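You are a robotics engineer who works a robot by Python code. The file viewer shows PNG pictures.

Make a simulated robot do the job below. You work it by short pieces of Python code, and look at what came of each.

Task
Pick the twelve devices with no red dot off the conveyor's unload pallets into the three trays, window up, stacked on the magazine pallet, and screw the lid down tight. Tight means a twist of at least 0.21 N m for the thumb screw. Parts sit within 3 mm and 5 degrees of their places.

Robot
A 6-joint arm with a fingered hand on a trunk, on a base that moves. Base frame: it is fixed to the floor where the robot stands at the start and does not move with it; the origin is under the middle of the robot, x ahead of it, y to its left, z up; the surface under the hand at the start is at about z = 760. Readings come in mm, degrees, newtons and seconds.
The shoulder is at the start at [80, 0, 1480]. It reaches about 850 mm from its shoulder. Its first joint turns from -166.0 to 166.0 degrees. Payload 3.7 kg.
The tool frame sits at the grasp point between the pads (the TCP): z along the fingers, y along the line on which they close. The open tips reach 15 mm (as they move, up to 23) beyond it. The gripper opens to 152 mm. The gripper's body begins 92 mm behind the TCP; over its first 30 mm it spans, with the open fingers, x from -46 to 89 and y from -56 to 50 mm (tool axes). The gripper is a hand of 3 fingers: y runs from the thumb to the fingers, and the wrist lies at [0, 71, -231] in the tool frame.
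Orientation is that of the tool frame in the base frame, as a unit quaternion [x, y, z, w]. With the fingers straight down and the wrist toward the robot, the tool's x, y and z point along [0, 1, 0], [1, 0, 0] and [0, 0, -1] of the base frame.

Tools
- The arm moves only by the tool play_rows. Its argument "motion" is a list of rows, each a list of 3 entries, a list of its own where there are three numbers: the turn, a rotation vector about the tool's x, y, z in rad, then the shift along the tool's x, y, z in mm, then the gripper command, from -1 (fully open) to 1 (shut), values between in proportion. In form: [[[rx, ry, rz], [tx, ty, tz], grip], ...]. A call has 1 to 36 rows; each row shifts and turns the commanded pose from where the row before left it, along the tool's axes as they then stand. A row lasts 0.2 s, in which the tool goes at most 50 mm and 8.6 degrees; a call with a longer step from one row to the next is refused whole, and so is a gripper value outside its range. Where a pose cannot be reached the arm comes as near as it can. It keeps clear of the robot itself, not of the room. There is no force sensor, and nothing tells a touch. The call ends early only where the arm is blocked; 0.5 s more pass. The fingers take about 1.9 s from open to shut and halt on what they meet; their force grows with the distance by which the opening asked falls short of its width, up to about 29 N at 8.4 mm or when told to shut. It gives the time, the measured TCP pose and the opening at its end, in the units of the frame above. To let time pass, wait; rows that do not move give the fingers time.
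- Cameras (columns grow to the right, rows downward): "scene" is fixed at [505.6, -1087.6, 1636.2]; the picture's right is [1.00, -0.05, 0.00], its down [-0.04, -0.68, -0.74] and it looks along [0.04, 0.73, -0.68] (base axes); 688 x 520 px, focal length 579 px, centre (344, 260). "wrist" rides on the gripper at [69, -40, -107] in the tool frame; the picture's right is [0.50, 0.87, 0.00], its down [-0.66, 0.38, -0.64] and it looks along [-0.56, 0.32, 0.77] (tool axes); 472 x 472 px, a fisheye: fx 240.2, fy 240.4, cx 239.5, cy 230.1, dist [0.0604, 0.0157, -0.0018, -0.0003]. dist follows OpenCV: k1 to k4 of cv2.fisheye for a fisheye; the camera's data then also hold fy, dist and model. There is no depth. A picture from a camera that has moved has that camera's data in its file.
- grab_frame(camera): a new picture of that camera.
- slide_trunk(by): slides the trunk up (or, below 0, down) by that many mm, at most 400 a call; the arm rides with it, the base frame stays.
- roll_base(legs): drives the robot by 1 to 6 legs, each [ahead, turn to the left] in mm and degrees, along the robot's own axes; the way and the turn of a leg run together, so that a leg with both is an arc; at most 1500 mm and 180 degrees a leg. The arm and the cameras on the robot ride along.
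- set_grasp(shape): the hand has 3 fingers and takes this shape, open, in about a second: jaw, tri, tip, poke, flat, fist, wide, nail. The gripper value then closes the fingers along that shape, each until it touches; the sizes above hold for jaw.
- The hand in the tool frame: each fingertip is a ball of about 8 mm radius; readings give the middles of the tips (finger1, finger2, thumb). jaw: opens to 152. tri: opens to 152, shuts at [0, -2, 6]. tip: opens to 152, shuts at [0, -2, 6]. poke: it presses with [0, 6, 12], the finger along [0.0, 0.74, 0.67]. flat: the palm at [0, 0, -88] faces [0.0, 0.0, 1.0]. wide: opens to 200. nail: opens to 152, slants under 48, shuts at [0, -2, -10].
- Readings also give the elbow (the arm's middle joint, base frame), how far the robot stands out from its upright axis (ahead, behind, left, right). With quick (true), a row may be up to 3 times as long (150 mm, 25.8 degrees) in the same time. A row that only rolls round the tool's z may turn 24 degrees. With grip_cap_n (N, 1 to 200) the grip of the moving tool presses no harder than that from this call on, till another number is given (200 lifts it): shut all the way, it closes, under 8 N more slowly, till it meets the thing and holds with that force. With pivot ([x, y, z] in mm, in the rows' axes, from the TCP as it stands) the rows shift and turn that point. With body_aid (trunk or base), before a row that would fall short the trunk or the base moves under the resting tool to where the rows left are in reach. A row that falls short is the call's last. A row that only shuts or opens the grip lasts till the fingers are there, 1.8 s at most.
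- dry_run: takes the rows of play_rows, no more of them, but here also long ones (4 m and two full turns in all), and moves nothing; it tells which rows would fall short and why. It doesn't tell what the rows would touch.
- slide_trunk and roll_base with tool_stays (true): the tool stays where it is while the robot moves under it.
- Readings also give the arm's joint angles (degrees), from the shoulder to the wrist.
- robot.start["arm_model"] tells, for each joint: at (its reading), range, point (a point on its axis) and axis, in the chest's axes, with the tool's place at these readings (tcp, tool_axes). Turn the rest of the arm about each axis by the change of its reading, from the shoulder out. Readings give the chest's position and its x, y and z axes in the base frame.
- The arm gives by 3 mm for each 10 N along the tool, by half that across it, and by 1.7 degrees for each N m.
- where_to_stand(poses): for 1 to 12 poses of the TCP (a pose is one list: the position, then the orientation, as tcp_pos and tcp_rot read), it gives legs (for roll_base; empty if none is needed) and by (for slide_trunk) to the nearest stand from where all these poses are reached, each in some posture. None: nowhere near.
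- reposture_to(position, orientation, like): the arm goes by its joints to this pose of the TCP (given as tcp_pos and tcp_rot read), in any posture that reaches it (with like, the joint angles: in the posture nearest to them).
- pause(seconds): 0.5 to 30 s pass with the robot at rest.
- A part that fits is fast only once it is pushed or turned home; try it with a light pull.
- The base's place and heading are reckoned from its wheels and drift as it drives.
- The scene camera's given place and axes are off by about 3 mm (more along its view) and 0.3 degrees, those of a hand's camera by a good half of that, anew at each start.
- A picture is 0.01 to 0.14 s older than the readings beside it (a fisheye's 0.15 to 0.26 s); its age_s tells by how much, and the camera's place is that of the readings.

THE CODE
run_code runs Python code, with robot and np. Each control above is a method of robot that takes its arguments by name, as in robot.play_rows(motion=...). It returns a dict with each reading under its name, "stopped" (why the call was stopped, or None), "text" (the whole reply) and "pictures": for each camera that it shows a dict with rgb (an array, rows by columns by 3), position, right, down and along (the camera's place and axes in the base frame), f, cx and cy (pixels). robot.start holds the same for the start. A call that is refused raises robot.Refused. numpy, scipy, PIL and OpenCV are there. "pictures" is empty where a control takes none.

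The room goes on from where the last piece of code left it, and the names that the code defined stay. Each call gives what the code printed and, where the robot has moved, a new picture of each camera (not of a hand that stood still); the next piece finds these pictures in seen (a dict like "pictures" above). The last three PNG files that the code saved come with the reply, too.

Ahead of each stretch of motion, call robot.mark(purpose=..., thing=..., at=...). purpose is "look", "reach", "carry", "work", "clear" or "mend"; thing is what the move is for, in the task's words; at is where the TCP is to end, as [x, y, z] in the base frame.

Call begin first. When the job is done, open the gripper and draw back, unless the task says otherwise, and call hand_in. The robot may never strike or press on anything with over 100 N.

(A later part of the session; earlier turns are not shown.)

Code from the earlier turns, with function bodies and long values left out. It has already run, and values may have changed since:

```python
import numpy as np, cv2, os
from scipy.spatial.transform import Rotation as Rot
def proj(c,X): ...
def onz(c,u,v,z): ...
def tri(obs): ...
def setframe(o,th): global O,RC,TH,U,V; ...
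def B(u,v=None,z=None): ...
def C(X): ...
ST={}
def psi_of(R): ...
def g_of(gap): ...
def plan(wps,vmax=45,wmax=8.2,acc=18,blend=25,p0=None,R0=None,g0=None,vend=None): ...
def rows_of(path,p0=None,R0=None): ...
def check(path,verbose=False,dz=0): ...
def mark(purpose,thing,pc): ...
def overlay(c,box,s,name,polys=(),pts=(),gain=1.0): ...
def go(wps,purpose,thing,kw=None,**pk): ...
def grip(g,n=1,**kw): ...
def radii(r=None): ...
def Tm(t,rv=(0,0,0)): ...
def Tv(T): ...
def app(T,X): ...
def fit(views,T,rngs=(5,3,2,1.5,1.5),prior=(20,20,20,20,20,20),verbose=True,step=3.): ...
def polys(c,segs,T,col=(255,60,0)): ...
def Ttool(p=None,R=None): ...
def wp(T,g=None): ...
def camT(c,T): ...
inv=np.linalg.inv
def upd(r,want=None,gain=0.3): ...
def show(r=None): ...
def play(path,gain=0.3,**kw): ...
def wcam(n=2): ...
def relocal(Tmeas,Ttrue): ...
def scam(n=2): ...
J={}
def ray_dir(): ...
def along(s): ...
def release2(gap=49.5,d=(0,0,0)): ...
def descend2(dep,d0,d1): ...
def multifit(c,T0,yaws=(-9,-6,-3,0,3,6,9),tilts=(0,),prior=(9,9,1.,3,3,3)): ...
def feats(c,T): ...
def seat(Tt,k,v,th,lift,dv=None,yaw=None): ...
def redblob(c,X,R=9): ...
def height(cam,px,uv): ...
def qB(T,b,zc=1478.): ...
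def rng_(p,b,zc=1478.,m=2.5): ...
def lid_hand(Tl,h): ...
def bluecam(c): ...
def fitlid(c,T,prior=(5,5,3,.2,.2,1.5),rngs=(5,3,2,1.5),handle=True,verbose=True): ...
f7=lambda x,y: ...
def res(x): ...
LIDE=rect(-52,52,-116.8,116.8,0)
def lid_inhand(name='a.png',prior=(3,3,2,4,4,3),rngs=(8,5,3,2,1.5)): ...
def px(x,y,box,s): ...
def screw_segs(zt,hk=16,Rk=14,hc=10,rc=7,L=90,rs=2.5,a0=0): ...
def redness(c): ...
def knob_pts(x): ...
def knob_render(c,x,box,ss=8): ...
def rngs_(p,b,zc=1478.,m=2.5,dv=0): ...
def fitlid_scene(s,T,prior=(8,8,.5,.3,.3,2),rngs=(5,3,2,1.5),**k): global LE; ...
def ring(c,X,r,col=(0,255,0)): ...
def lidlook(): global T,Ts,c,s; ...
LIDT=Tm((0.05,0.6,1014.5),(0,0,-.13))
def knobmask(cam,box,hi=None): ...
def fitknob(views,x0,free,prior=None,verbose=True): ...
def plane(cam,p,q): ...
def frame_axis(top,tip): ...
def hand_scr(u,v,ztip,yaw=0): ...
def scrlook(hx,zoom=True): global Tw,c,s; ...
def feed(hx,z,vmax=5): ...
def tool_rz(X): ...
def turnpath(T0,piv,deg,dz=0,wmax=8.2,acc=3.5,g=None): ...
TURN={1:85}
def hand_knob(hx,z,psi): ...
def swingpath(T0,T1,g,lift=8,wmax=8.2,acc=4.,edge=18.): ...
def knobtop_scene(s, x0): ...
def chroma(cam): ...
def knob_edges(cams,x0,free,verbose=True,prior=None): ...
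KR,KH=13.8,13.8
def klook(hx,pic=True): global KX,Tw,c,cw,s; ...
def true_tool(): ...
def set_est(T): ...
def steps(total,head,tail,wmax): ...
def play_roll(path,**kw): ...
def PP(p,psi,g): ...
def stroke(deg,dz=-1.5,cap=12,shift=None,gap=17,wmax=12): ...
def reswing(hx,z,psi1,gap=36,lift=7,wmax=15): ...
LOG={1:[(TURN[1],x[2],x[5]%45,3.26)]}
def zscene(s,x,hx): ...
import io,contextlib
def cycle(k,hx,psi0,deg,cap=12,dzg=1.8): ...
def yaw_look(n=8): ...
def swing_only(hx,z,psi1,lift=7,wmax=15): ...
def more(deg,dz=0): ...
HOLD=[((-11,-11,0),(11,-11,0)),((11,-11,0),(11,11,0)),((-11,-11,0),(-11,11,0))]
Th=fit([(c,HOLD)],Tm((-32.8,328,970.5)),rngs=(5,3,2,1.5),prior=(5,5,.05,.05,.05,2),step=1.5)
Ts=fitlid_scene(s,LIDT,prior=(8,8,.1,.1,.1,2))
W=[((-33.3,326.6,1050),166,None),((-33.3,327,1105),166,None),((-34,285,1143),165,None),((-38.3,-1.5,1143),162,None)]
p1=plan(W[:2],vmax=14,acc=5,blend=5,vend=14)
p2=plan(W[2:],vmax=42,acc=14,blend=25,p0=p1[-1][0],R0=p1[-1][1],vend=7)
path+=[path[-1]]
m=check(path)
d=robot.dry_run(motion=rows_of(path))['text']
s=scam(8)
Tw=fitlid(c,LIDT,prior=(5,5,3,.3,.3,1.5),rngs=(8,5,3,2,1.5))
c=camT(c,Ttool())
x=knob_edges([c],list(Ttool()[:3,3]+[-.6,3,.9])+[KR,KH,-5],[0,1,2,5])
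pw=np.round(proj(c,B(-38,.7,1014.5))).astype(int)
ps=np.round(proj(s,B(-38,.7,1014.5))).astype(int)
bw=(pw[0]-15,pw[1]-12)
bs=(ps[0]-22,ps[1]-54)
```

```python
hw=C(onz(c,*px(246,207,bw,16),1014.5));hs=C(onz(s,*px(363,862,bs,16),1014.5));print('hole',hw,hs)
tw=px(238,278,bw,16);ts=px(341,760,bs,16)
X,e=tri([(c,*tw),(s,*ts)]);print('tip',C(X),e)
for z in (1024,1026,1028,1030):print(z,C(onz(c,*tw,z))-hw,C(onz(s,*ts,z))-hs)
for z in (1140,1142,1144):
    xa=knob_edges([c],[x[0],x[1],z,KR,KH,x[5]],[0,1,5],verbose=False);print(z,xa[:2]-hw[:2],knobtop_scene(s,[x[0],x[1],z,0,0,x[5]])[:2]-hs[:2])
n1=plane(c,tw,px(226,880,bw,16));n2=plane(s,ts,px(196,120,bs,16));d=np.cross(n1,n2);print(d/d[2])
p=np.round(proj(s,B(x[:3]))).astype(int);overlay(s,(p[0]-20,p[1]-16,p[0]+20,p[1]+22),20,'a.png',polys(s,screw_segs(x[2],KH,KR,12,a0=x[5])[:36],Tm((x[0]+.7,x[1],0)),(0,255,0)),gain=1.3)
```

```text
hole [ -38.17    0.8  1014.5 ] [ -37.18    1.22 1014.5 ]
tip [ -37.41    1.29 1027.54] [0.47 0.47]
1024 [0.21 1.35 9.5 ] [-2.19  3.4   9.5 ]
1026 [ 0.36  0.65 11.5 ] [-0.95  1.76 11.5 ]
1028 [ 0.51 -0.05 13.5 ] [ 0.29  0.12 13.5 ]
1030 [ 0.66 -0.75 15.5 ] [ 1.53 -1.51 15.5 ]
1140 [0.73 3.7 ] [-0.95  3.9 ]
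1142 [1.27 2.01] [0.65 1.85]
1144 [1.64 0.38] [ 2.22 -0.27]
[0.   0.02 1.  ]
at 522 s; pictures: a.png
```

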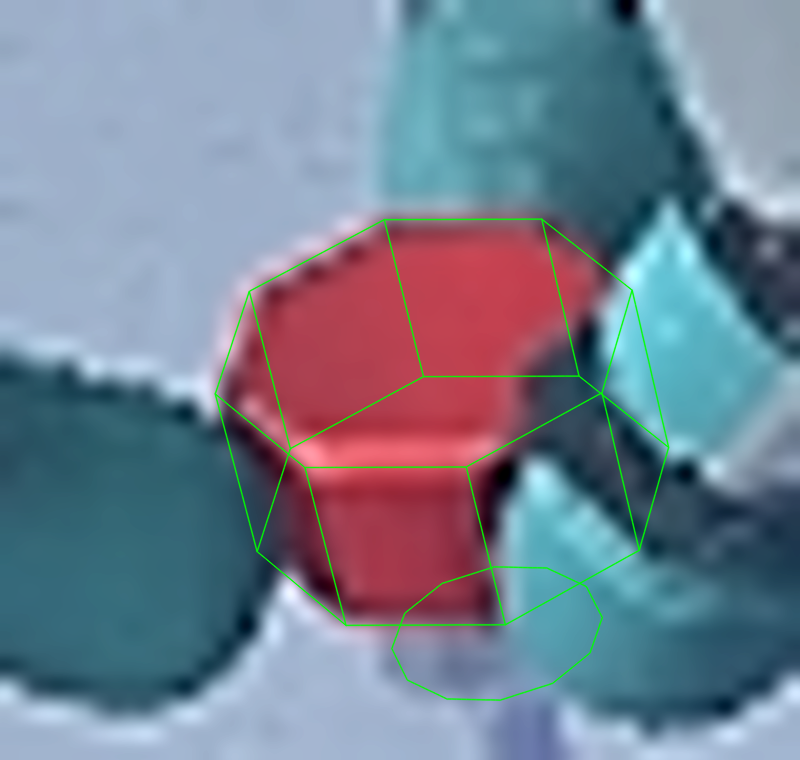

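```python
TS=frame_axis((-36.7,1.9,1143.1),(-37.7,.8,1027.8));J['HS']=inv(Ttool())@TS;J['a0']=-5.3
HX=(-38.4,.8)
r=go([wp(hand_scr(*HX,1023)),wp(hand_scr(*HX,1017.5))],'carry','thumb screw',kw=dict(gain=0),vmax=4,acc=2.5,blend=3,vend=1.5)
scrlook(HX)
```

```text
margins [6, 6, 6, 6]
t 523.2  tcp [ -36.87   -0.73 1129.1 ] est [ -38.42   -1.39 1130.91] psi 162.3 tilt [0.56 0.42] gap 25.5 r [18.5 19.9 18.2] tz [5.2 5.2 4.9] chest 1477.6
  err [ 1.55  0.66 -1.81]
  lid n 128 med 0.12 {0: (48, -0.0), 1: (51, -0.0), 2: (17, -0.0), 3: (12, -0.1)} holes [([-38.0, 0.0], [-0.1, 0.1]), ([38.0, 0.0], [6.2, 2.1]), ([-45.0, -108.0], [0.9, 0.1])] -> [   0.67    0.75 1013.11   -0.07    0.     -0.1 ]
  knob [ -38.34    0.46 1133.84   13.55   14.3    -3.85] cost 6.67
  knob in hand vs expected [ 0.06 -0.34  1.04] tip (lid frame) [ -39.02    0.66 1018.89]
at 523 s; pictures: scene, wrist, a.png, b.png
```

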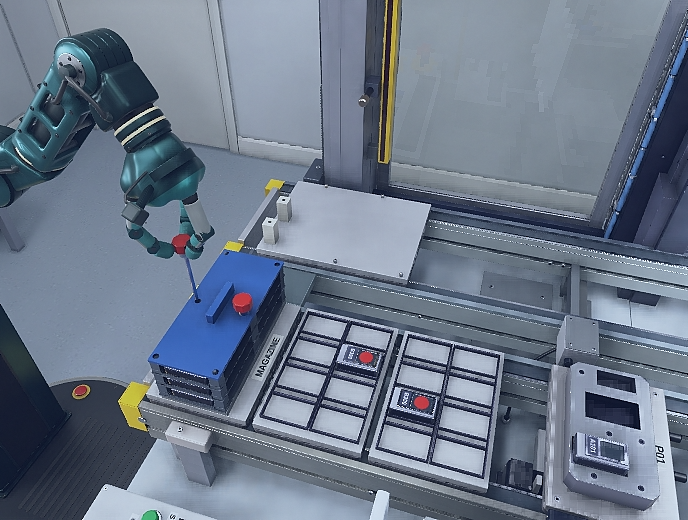

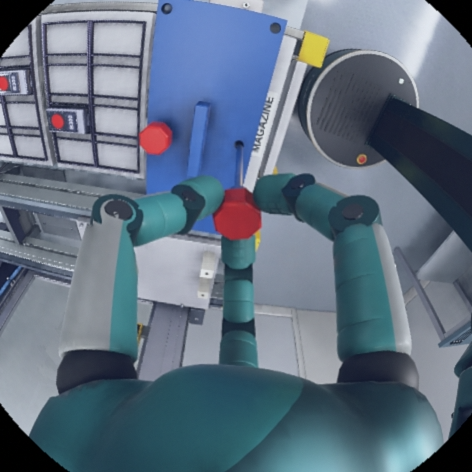

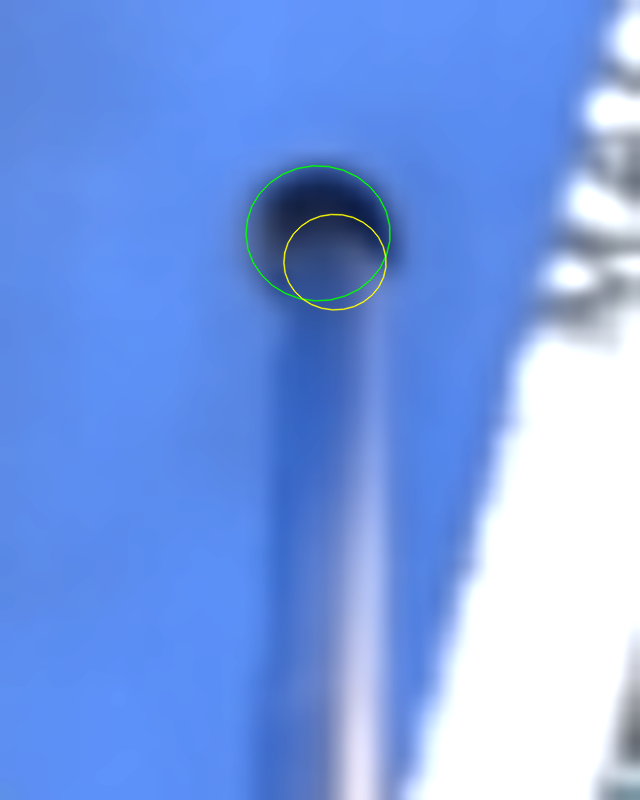

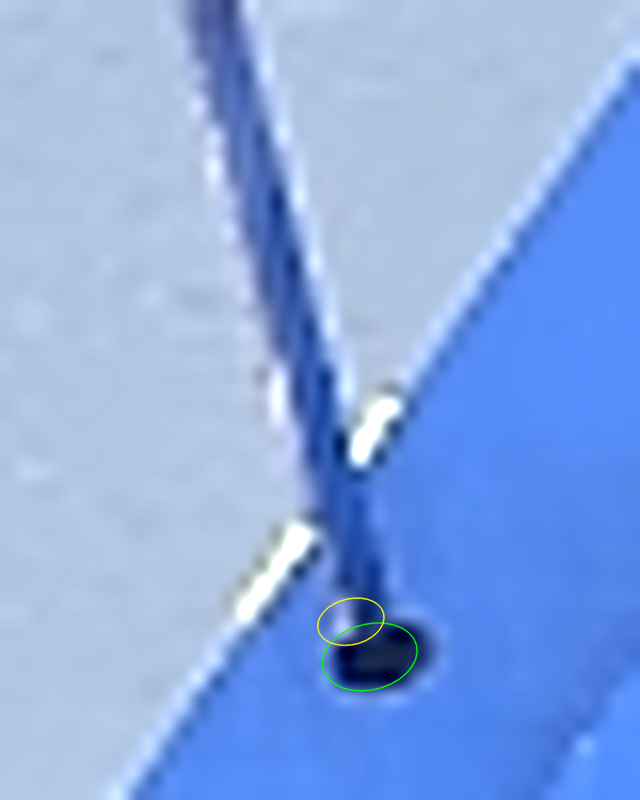

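```python
relocal(Tw,LIDT)
def feed(hx,z,vmax=5):
    t0=np.array(ST['r']['fingertips'])[:,2]
    r=go([wp(hand_scr(*hx,z))],'carry','thumb screw',kw=dict(gain=0),vmax=vmax,acc=3)
    lag=C(ST['pm'])[2]-C(ST['p'])[2]+2;dt=np.array(ST['r']['fingertips'])[:,2]-t0;tl=np.degrees(Rot.from_matrix(ST['R'].T@ST['Rm']).magnitude());print('  lag',round(lag,1),'tips dz',dt.round(1),'tilt',round(tl,2))
    return lag<2 and abs(dt).max()<.7 and tl<.9
ok=feed((-38.4,.8),1006,4)
if ok: ok=feed((-38.5,.8),980,6)
if ok: ok=feed((-38.7,.8),954,6)
scrlook(HX)
```

```text
margins [6, 6, 7, 7]
t 524.5  tcp [ -37.35    0.58 1117.  ] est [ -38.42   -1.39 1119.41] psi 162.3 tilt [0.56 0.42] gap 25.5 r [18.5 19.9 18.2] tz [5.2 5.2 4.9] chest 1477.6
  err [ 1.07  1.97 -2.41]
  lag -0.4 tips dz [0. 0. 0.] tilt 0.25
margins [7, 7, 7, 7, 8, 8]
t 526.2  tcp [ -36.79   -1.24 1091.7 ] est [ -38.52   -1.39 1093.41] psi 162.3 tilt [0.56 0.42] gap 25.5 r [18.5 19.9 18.2] tz [5.2 5.2 4.9] chest 1477.6
  err [ 1.72  0.15 -1.71]
  lag 0.3 tips dz [0. 0. 0.] tilt 0.25
margins [8, 8, 8, 9, 9, 9]
t 527.9  tcp [ -35.49   -0.13 1065.5 ] est [ -38.72   -1.39 1067.41] psi 162.3 tilt [0.56 0.42] gap 24.8 r [17.2 18.  17. ] tz [3.3 4.  4.5] chest 1477.6
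  err [ 3.22  1.26 -1.91]
  lag 0.1 tips dz [-1.9 -1.2 -0.4] tilt 0.25
  lid n 95 med 0.01 {0: (32, -0.0), 1: (33, 0.0), 2: (1, 0.0), 3: (29, -0.1)} holes [([-38.0, 0.0], [-1.4, -1.2]), ([38.0, 0.0], [8.4, -4.4]), ([-45.0, -108.0], [1.3, 0.3])] -> [  -0.05    1.32 1014.71   -0.44    0.04   -0.15]
  knob [ -38.69    0.4  1070.47   13.55   14.3    -6.42] cost 5.48
  knob in hand vs expected [ 0.01 -0.4   1.17] tip (lid frame) [-38.55   0.53 953.76]
at 528 s; pictures: scene, wrist, a.png, b.png
```

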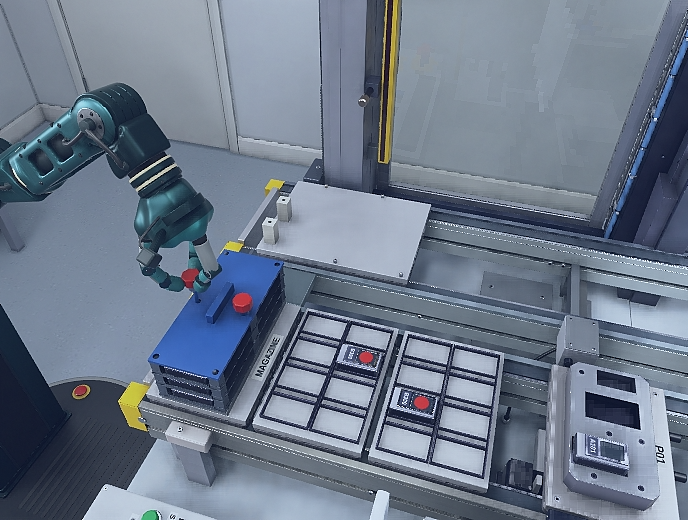

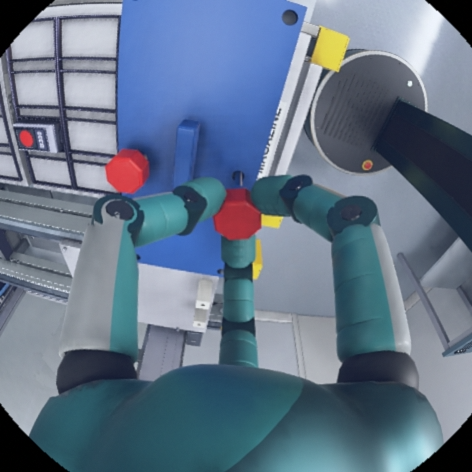

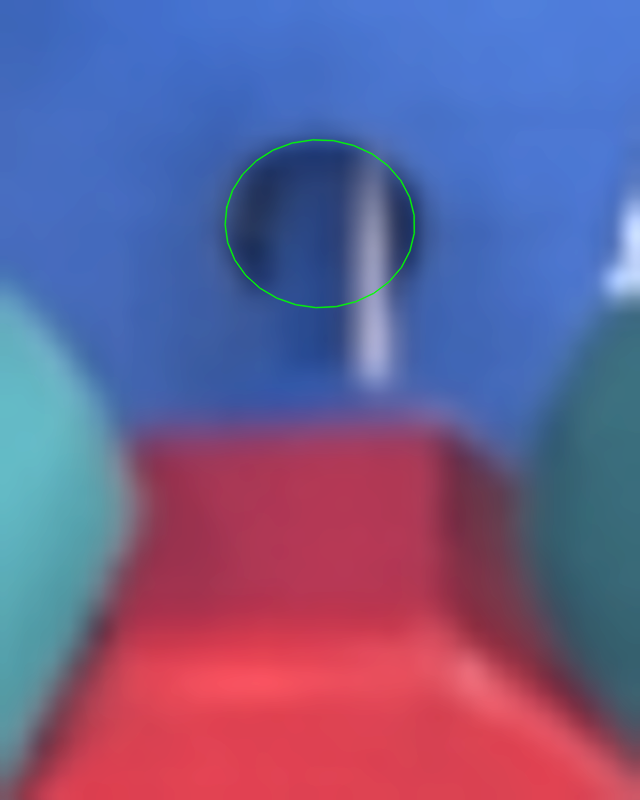

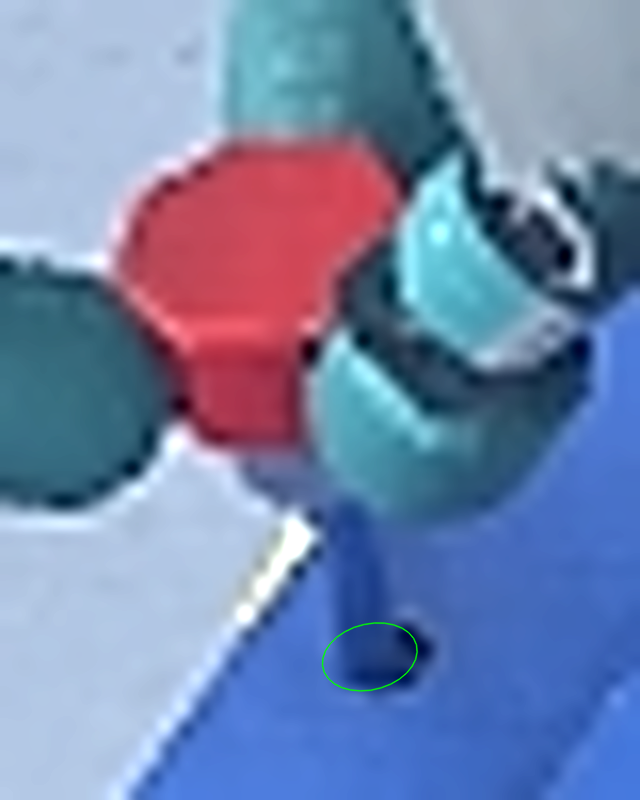

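```python
HX=(-39.2,.8)
r=go([wp(hand_scr(-39.1,.8,934)),wp(hand_scr(-39.2,.8,928.2))],'carry','thumb screw',kw=dict(gain=0),vmax=5,acc=2,vend=1.5,blend=2)
J['zk']=1045;x=klook(HX);print(true_tool()[:3,3],Tv(Ttool()),zscene(s,x,np.array(HX)+[.4,0]))
```

```text
margins [9, 9, 9, 10, 10, 10, 10]
t 529.8  tcp [ -37.43    0.23 1042.8 ] est [ -39.22   -1.39 1041.61] psi 162.3 tilt [1.05 0.26] gap 23.7 r [17.5 18.6 15.9] tz [3.8 4.5 4.8] chest 1478.4
  err [1.78 1.62 1.19]
  lid [   0.27    2.75 1012.08   -0.68    0.05   -0.2 ] tool [ -39.45   -3.95 1043.94] 
  knob [ -39.74   -1.38 1045.81] a0 38.1 scene@1042 [-40.74   3.93]
[ -39.69   -2.87 1043.94] [ -39.22   -1.39 1041.61 -105.78  144.94   -0.3 ] 1045.4589945437383
at 530 s; pictures: scene, wrist, a.png, b.png
```

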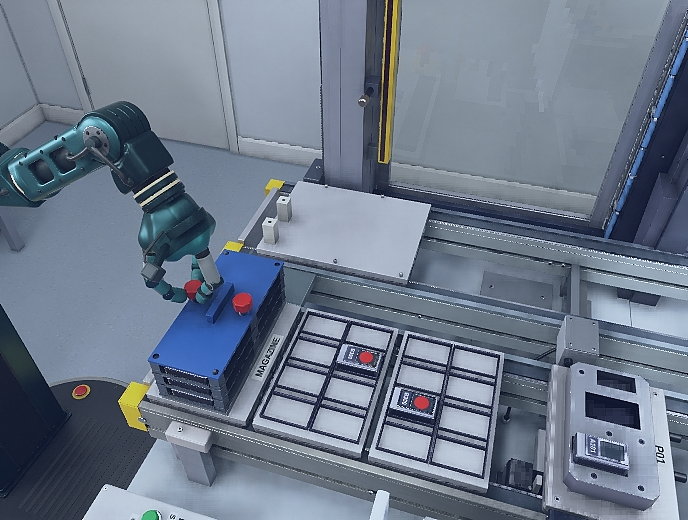

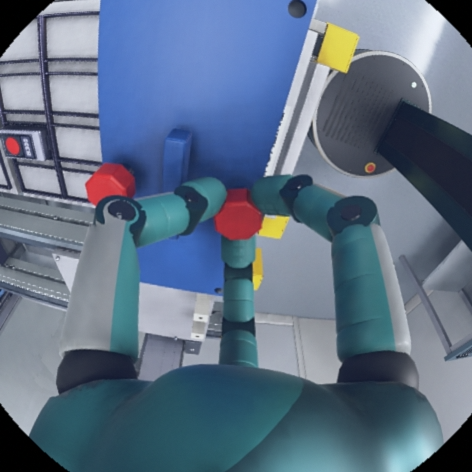

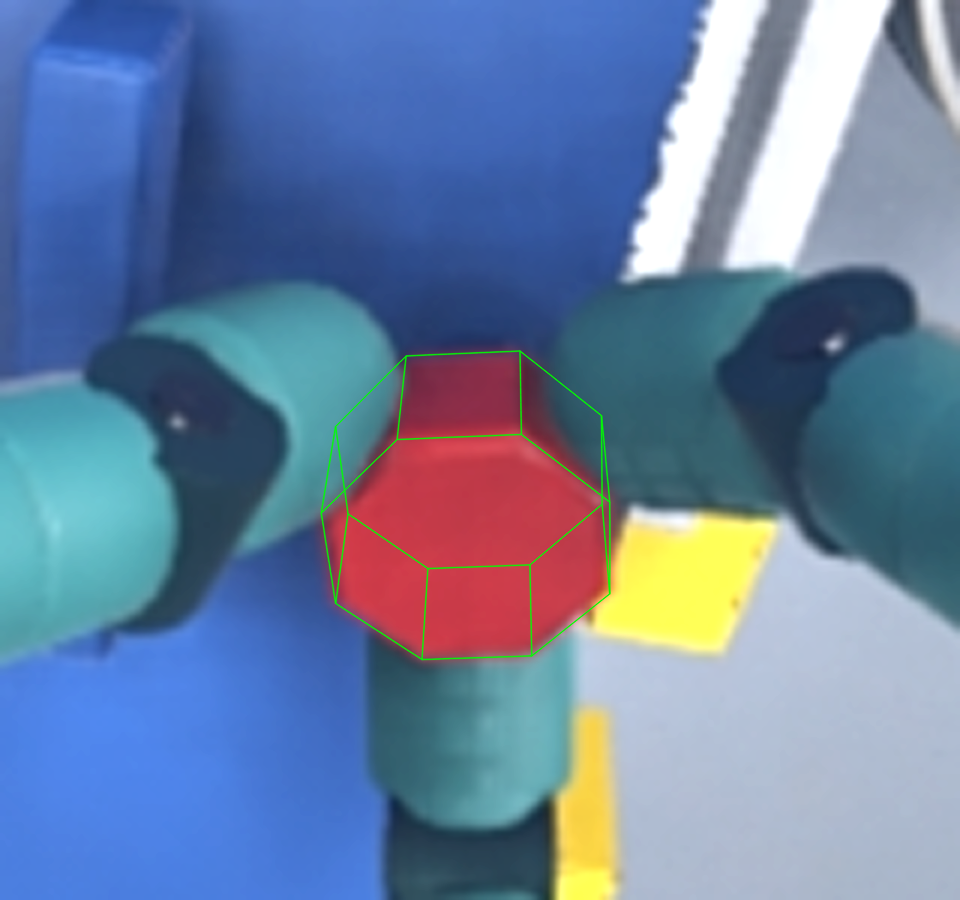

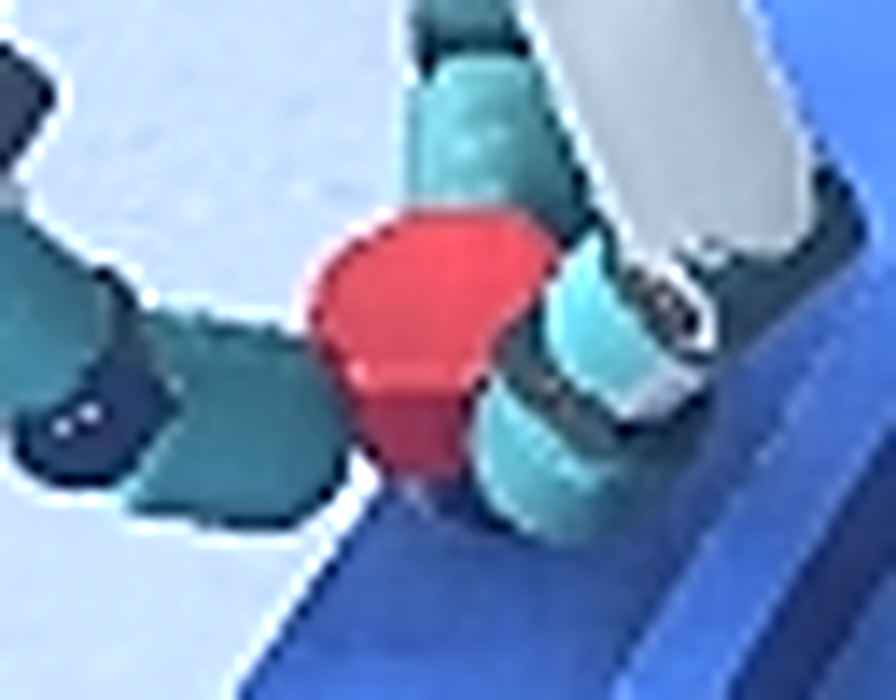

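```python
import inspect
code=inspect.getsource(fitlid).replace("for h in [(-38,0,0),(38,0,0),(45,-108,0),(-45,-108,0)]:","for h in [(45,-108,0),(-45,-108,0)]:");exec(code)
T0=Ttool();path=turnpath(T0,T0[:2,3]+[-.2,1.3],-71,dz=.3);path+=[path[-1]]*2;m=check(path);print(m);d=robot.dry_run(motion=rows_of(path))['text'];print(d[:60]);assert min(m)>=2 and 'fall short' not in d
mark('work','thumb screw',tuple(C(path[-1][0])));r=play(path,gain=0);TURN[2]=71
x=klook(HX);print(true_tool()[:3,3],Tv(Ttool()),zscene(s,x,np.array(HX)+[.4,0]))
```

```text
[13, 19, 26, 25, 22, 19, 15, 12, 8, 5, 3, 3, 3]
every row is in reach
fingertips at the last pose, as now be
t 532.9  tcp [ -38.72    2.   1042.4 ] est [ -40.58   -0.7  1041.91] psi 91.0 tilt [ 0.44 -0.5 ] gap 24.1 r [17.5 18.6 15.6] tz [3.8 4.5 3.7] chest 1478.3
  err [1.87 2.7  0.49]
  lid [  -0.7     0.36 1013.45    0.01   -0.62    0.18] tool [ -39.52   -0.25 1043.39] 
  knob [ -37.65    0.88 1046.04] a0 12.0 scene@1042 [-40.82   3.39]
[ -38.58    0.32 1043.39] [ -40.58   -0.7  1041.91   -1.95  179.64   -0.75] 1045.1092276376835
at 533 s; pictures: scene, wrist, a.png, b.png
```

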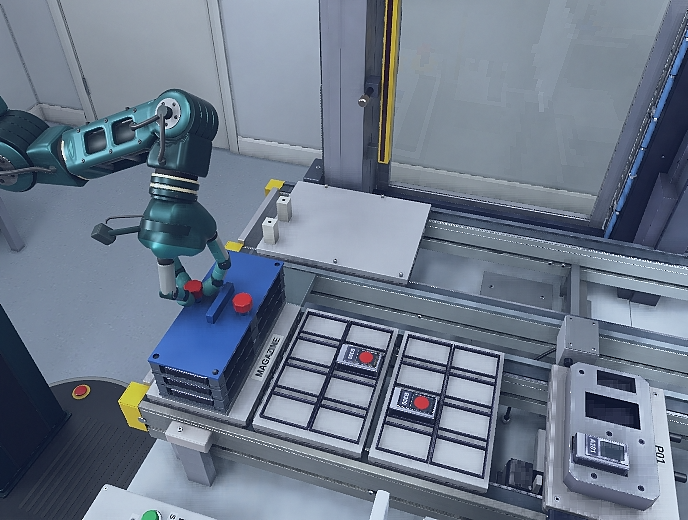

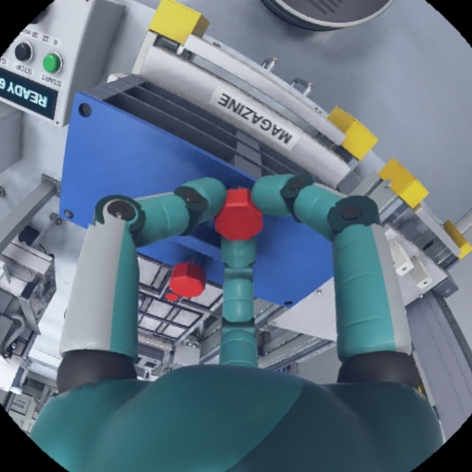

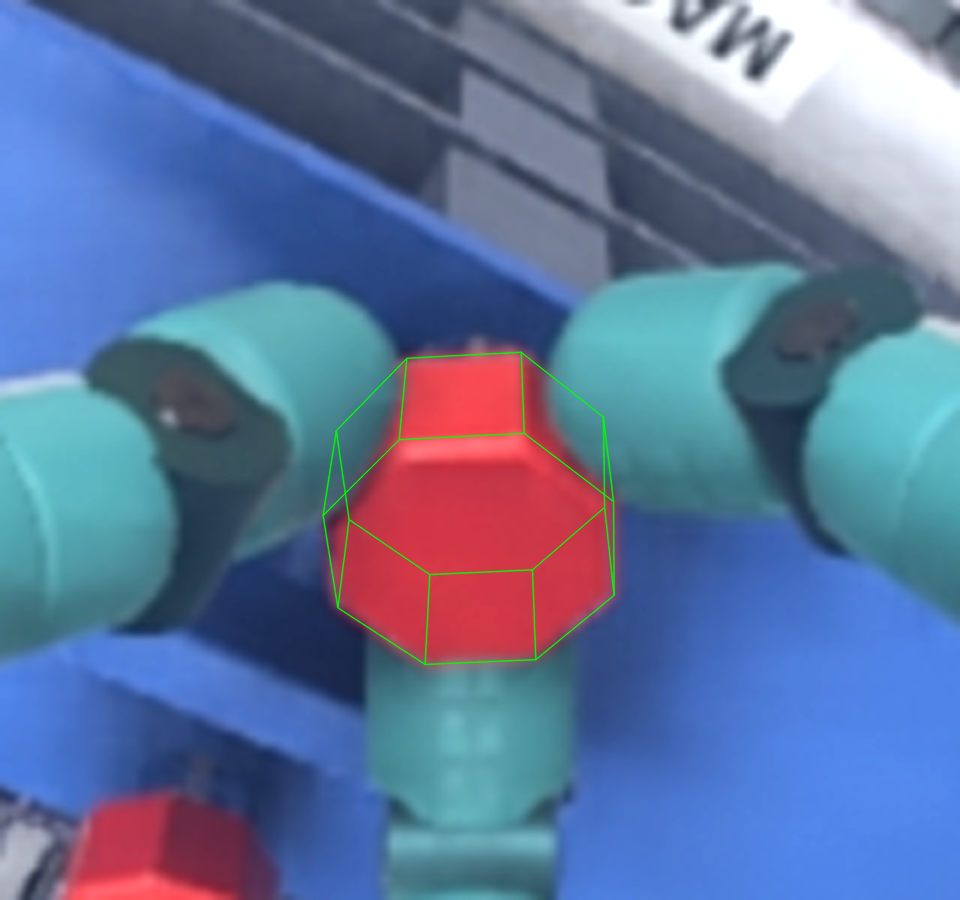

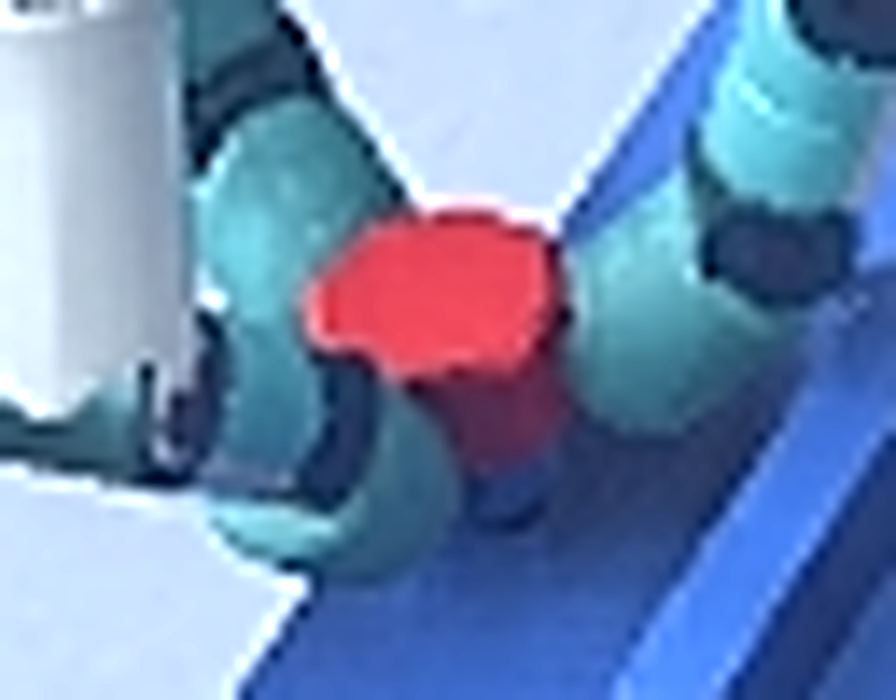

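```python
ST['p']=ST['p']+RC@np.array([-.24,1.08,0])   # estimate now follows the true TCP
def play_roll(path,**kw):
    rows=rows_of(path)
    for w in rows:
        if abs(w[0][2])>np.radians(8.5):
            assert np.abs(w[0][:2]).max()<1e-6 and np.abs(w[1]).max()<1e-6;w[0][0]=w[0][1]=0.;w[1]=[0.,0.,0.]
    m=check(path);assert min(m)>=1,m
    r=robot.play_rows(motion=rows,**kw);upd(r,path[-1],0);ST['g']=path[-1][2];ST['want']=path[-1];show(r);print('  err',RC.T@(ST['pm']-path[-1][0]))
    if r['stopped']:print(r['text'])
    return r
def reswing2(hx,z,psi1,gap=35,top=1052.,wmax=15,opened=False):
    g=g_of(gap);p0=Ttool()[:3,3].copy();psi=psi_of(ST['R']);top=np.array([hx[0],hx[1],max(top,z+2)]);p1=np.array([hx[0],hx[1],z])
    path=[] if opened else [(B(p0+[0,0,2]),ST['R'],g),(B(p0+[0,0,4.5]),ST['R'],g)]
    st=steps((psi1-psi)%360,(4,8),(8,4),wmax);n=len(st);pa=p0+[0,0,0 if opened else 4.5]
    for i,a in enumerate(np.cumsum(st)):
        p=pa+.6*(top-pa) if i==0 else p1 if i==n-1 else p1+.5*(top-p1) if i==n-2 else top
        path.append(PP(p,psi+a,g))
    path.append(path[-1]);mark('reach','thumb screw',tuple(C(path[-1][0])));return play_roll(path)
def stroke2(deg,sink=2.5,dz=-.4,cap=12,gap=17,wmax=12,shift=(0,0)):
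    p=Ttool()[:3,3]+[shift[0],shift[1],-sink];psi=psi_of(ST['R']);g=g_of(gap);path=[PP(p,psi,g)]*2
    for i,a in enumerate(np.cumsum(steps(deg,(4,8),(8,4),wmax))):path.append(PP(p+[0,0,dz*min(1,(i+1)/2)],psi-a,g))
    path.append(path[-1]);mark('work','thumb screw',tuple(C(path[-1][0])));return play_roll(path,grip_cap_n=cap)
def knob_rel():
    """knob's top relative to the true TCP, along the conveyor's axes"""
    return KX[:3]-true_tool()[:3,3]
HX=(-39.6,.9)
r=reswing2(HX,1049,168,top=1053);x=klook(HX);print(knob_rel(),zscene(s,x,np.array(HX)+[.4,0]))
```

```text
t 535.5  tcp [ -37.97    1.42 1048.  ] est [ -39.6    0.9 1049. ] psi 168.2 tilt [0.16 0.01] gap 35.1 r [25.5 25.6 24.6] tz [6.2 5.  5.7] chest 1477.8
  err [ 1.63  0.52 -1.  ]
  lid [  -0.29    1.4  1015.58    0.05    0.13   -0.35] tool [ -39.34   -0.01 1047.83] 
  knob [ -40.02    1.07 1044.81] a0 12.1 scene@1042 [-40.82   3.66]
[-0.34  0.04 -3.02] 1045.0016970635932
at 536 s; pictures: scene, wrist, a.png, b.png
```

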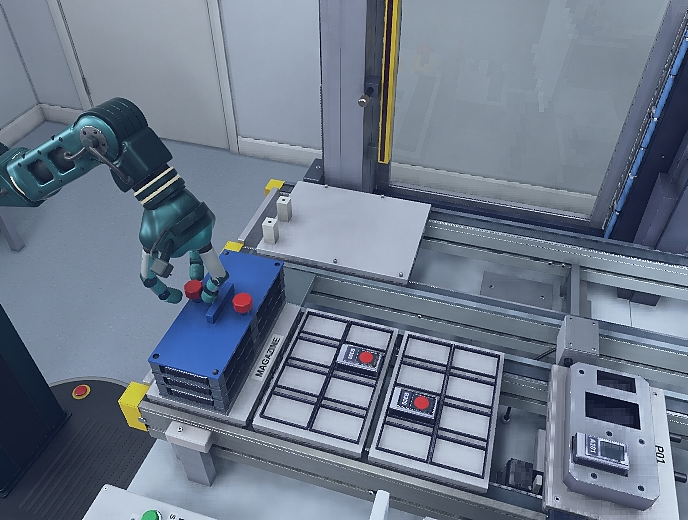

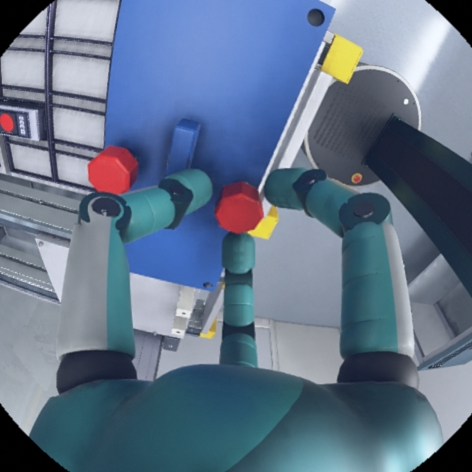

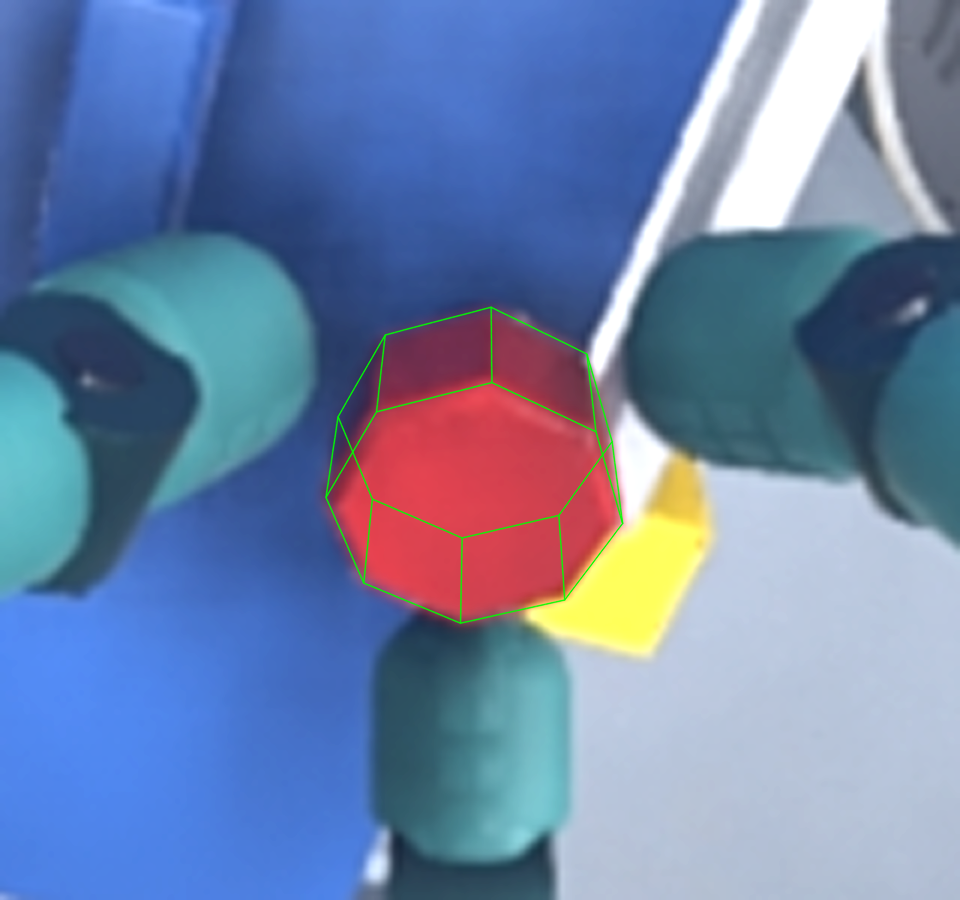

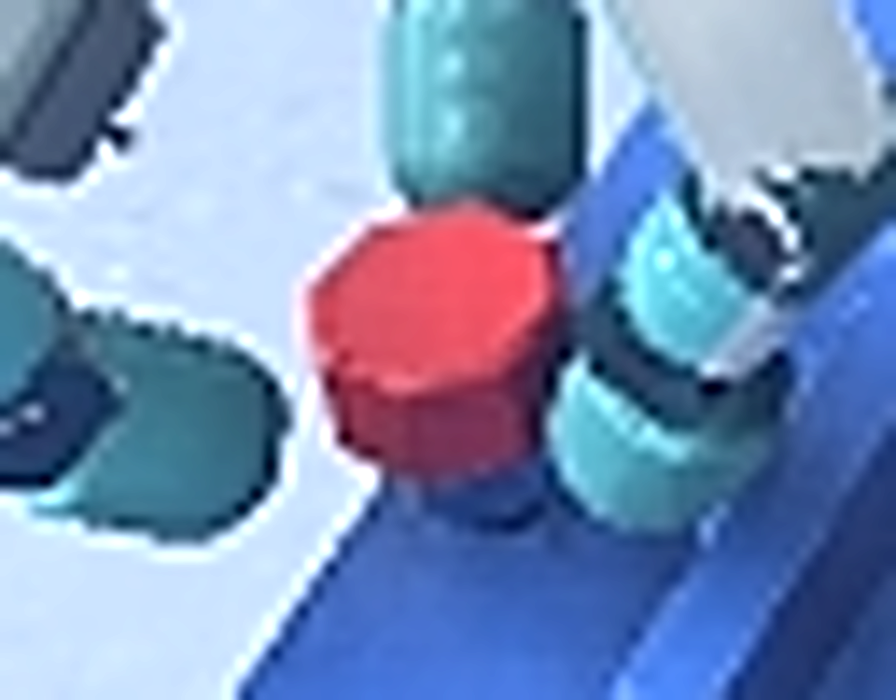

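```python
HS2=np.array([-39.2,.9]);LOG[2]=[(TURN[2],x[2],x[5]%45,zscene(s,x,HS2))];J['zk']=x[2]
def cycle2(deg=75,psi0=168,cap=12):
    global HX
    _,z0,a0,v0=LOG[2][-1]
    with contextlib.redirect_stdout(io.StringIO()):
        r=stroke2(deg,cap=cap);e=psi_of(ST['Rm'])-psi_of(ST['R']);xe=klook(HX,True)
    da=(xe[5]-(a0-deg)+22.5)%45-22.5
    print('stroke: t %.1f psi err %.1f  slip %.1f scene z %.2f'%(r['time_s'],e,da,zscene(s,xe,HS2)),'r',np.round(radii()[0],1),'rel',knob_rel().round(1),r['stopped'])
    TURN[2]+=deg
    if abs(da)>6 or abs(e)>1.2 or r['stopped']:return False
    zk=(z0+v0)/2-.2
    with contextlib.redirect_stdout(io.StringIO()):
        r=reswing2(HX,max(zk+4.5,1046),psi0,top=zk+8);x=klook(HX,True)
    LOG[2].append((TURN[2],x[2],x[5]%45,zscene(s,x,HS2)));J['zk']=x[2];kr=knob_rel()
    print('  back:',np.round(LOG[2][-1],2),'knob',x[:2].round(1),'rel',kr.round(1))
    HX=tuple(np.array(HX)+.4*kr[:2]*(np.linalg.norm(kr[:2])>.8))
    return np.linalg.norm(kr[:2])<2.5 and not r['stopped']
for i in range(4):
    if not cycle2():break
```

```text
stroke: t 538.4 psi err -0.2  slip 2.0 scene z 1044.76 r [18.8 18.9 19. ] rel [-0.3 -0.4  1.1] None
  back: [ 146.   1044.94   30.36 1044.82] knob [-39.8   1.2] rel [-0.3 -0.2 -2.9]
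stroke: t 543.5 psi err -0.2  slip 5.9 scene z 1044.52 r [17.5 19.7 18.8] rel [-0.   0.7  0.1] None
  back: [ 221.   1044.52    4.58 1044.51] knob [-40.    1.1] rel [-0.6  0.7 -3.7]
stroke: t 548.4 psi err -0.2  slip 2.9 scene z 1044.45 r [19.4 19.9 17.7] rel [ 0.1 -0.1  0.3] None
  back: [ 296.   1044.25   23.19 1044.46] knob [-40.    1.3] rel [ 0.4  0.2 -4. ]
stroke: t 553.5 psi err -0.1  slip 2.7 scene z 1044.11 r [19.9 20.  19.2] rel [-0.7 -0.1  0.5] None
  back: [ 371.   1044.31   40.79 1044.31] knob [-39.9   1.2] rel [-0.5 -0.1 -3.1]
at 556 s; pictures: scene, wrist, a.png, b.png
```

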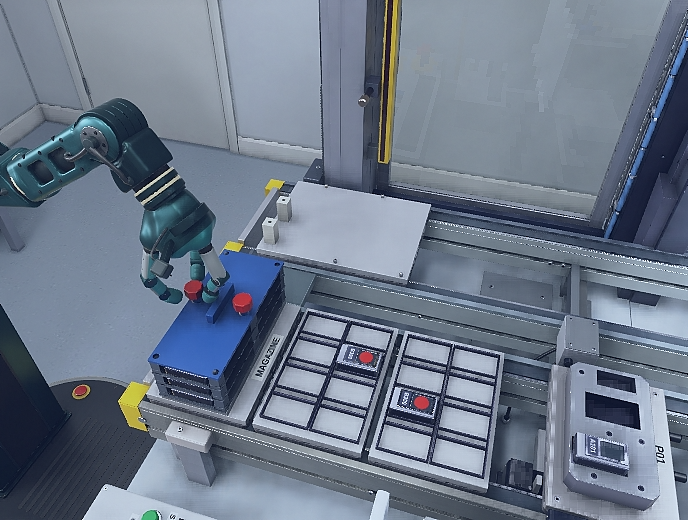

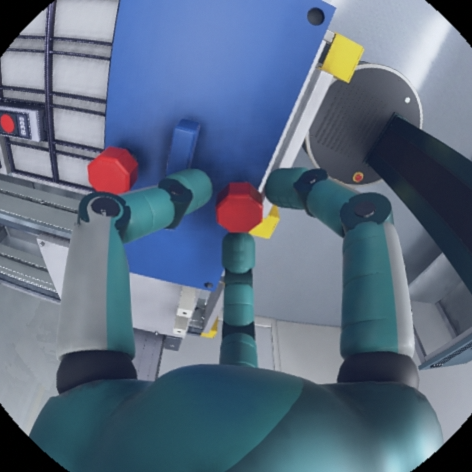

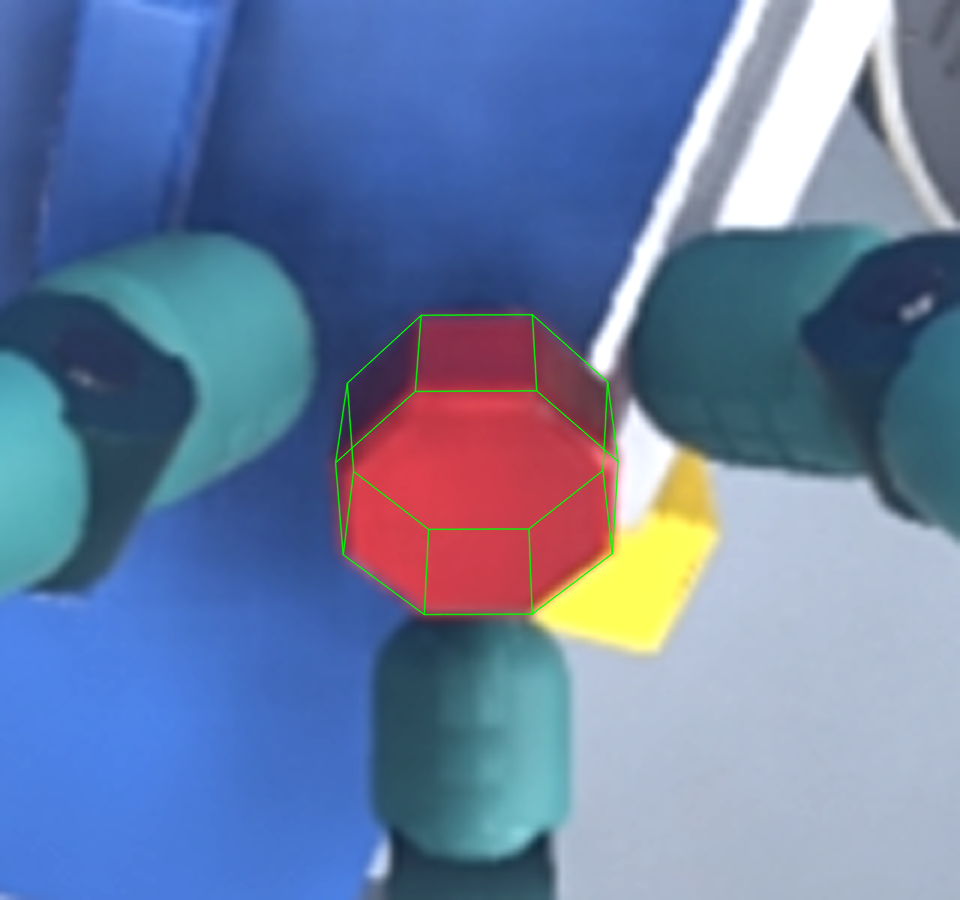

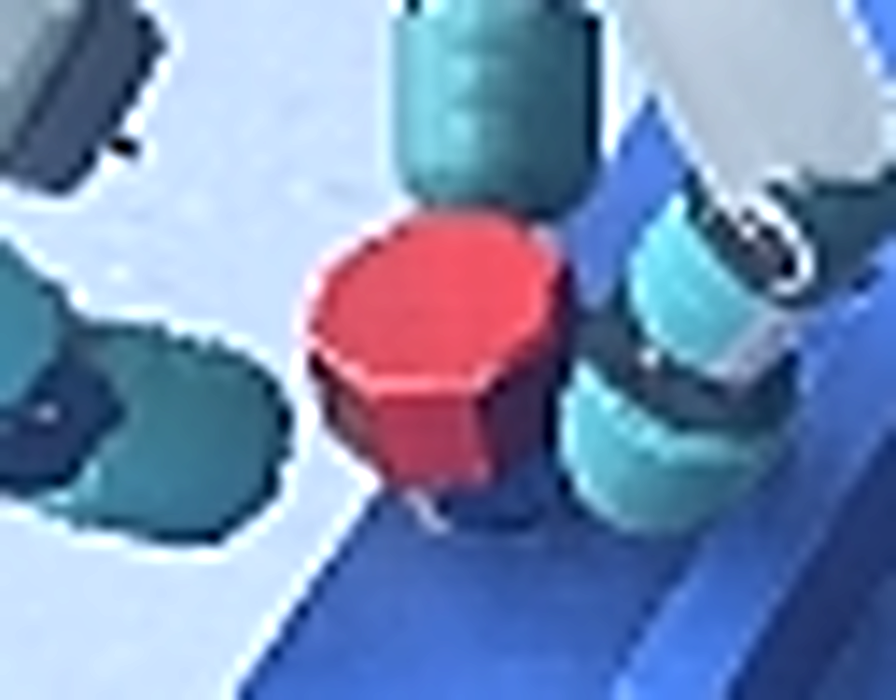

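```python
def stroke2(deg,sink=2.5,dz=-.4,cap=12,gap=17,wmax=12,shift=(0,0)):
    p=Ttool()[:3,3]+[shift[0],shift[1],-sink];psi=psi_of(ST['R']);g=g_of(gap);path=[PP(p,psi,g_of(28)),PP(p,psi,g)]
    for i,a in enumerate(np.cumsum(steps(deg,(4,8),(8,4),wmax))):path.append(PP(p+[0,0,dz*min(1,(i+1)/2)],psi-a,g))
    path.append(path[-1]);mark('work','thumb screw',tuple(C(path[-1][0])));return play_roll(path,grip_cap_n=cap)
for i in range(7):
    if not cycle2(76):break
```

```text
stroke: t 559.7 psi err 0.3  slip -0.2 scene z 1043.83 r [20.2 20.3 18.1] rel [ 0.5 -0.2 -0.2] None
  back: [ 447.   1043.99   10.3  1043.95] knob [-40.    1.1] rel [ 0.6  0.  -3.2]
stroke: t 565.5 psi err -0.3  slip 1.0 scene z 1043.77 r [18.4 19.9 18.7] rel [-0.3 -1.   1.1] None
  back: [ 523.   1043.72   26.27 1043.64] knob [-39.9   1.3] rel [-0.4 -0.4 -3.6]
stroke: t 571.1 psi err 0.1  slip 1.4 scene z 1043.41 r [18.8 20.3 20.2] rel [-0.5 -0.2  0.4] None
  back: [ 599.   1043.75   40.04 1043.37] knob [-40.   1.] rel [-0.3 -0.5 -2.9]
stroke: t 576.7 psi err -0.2  slip 2.7 scene z 1043.15 r [18.4 19.2 18.7] rel [0.2 0.1 0.7] None
  back: [ 675.   1043.36    9.55 1043.09] knob [-40.    1.1] rel [ 0.2  0.4 -2.6]
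stroke: t 582.5 psi err -0.2  slip 0.5 scene z 1043.08 r [18.7 19.  19.6] rel [-0.4 -0.9  0.7] None
  back: [ 751.   1043.47   25.44 1043.21] knob [-39.9   1.3] rel [ 0.1  0.7 -2.3]
stroke: t 588.2 psi err 0.1  slip 2.5 scene z 1042.86 r [19.5 19.5 19.9] rel [-0.5  0.2  1.8] None
  back: [ 827.   1043.24   41.19 1042.78] knob [-39.9   1.1] rel [ 0.4  0.1 -2.5]
stroke: t 594.2 psi err -0.1  slip -0.2 scene z 1042.58 r [18.7 19.9 18.2] rel [ 0.1 -0.   1. ] None
  back: [ 903.   1042.74   10.34 1042.56] knob [-40.    1.2] rel [-0.2  0.3 -2.9]
at 596 s; pictures: scene, wrist, a.png, b.png
```

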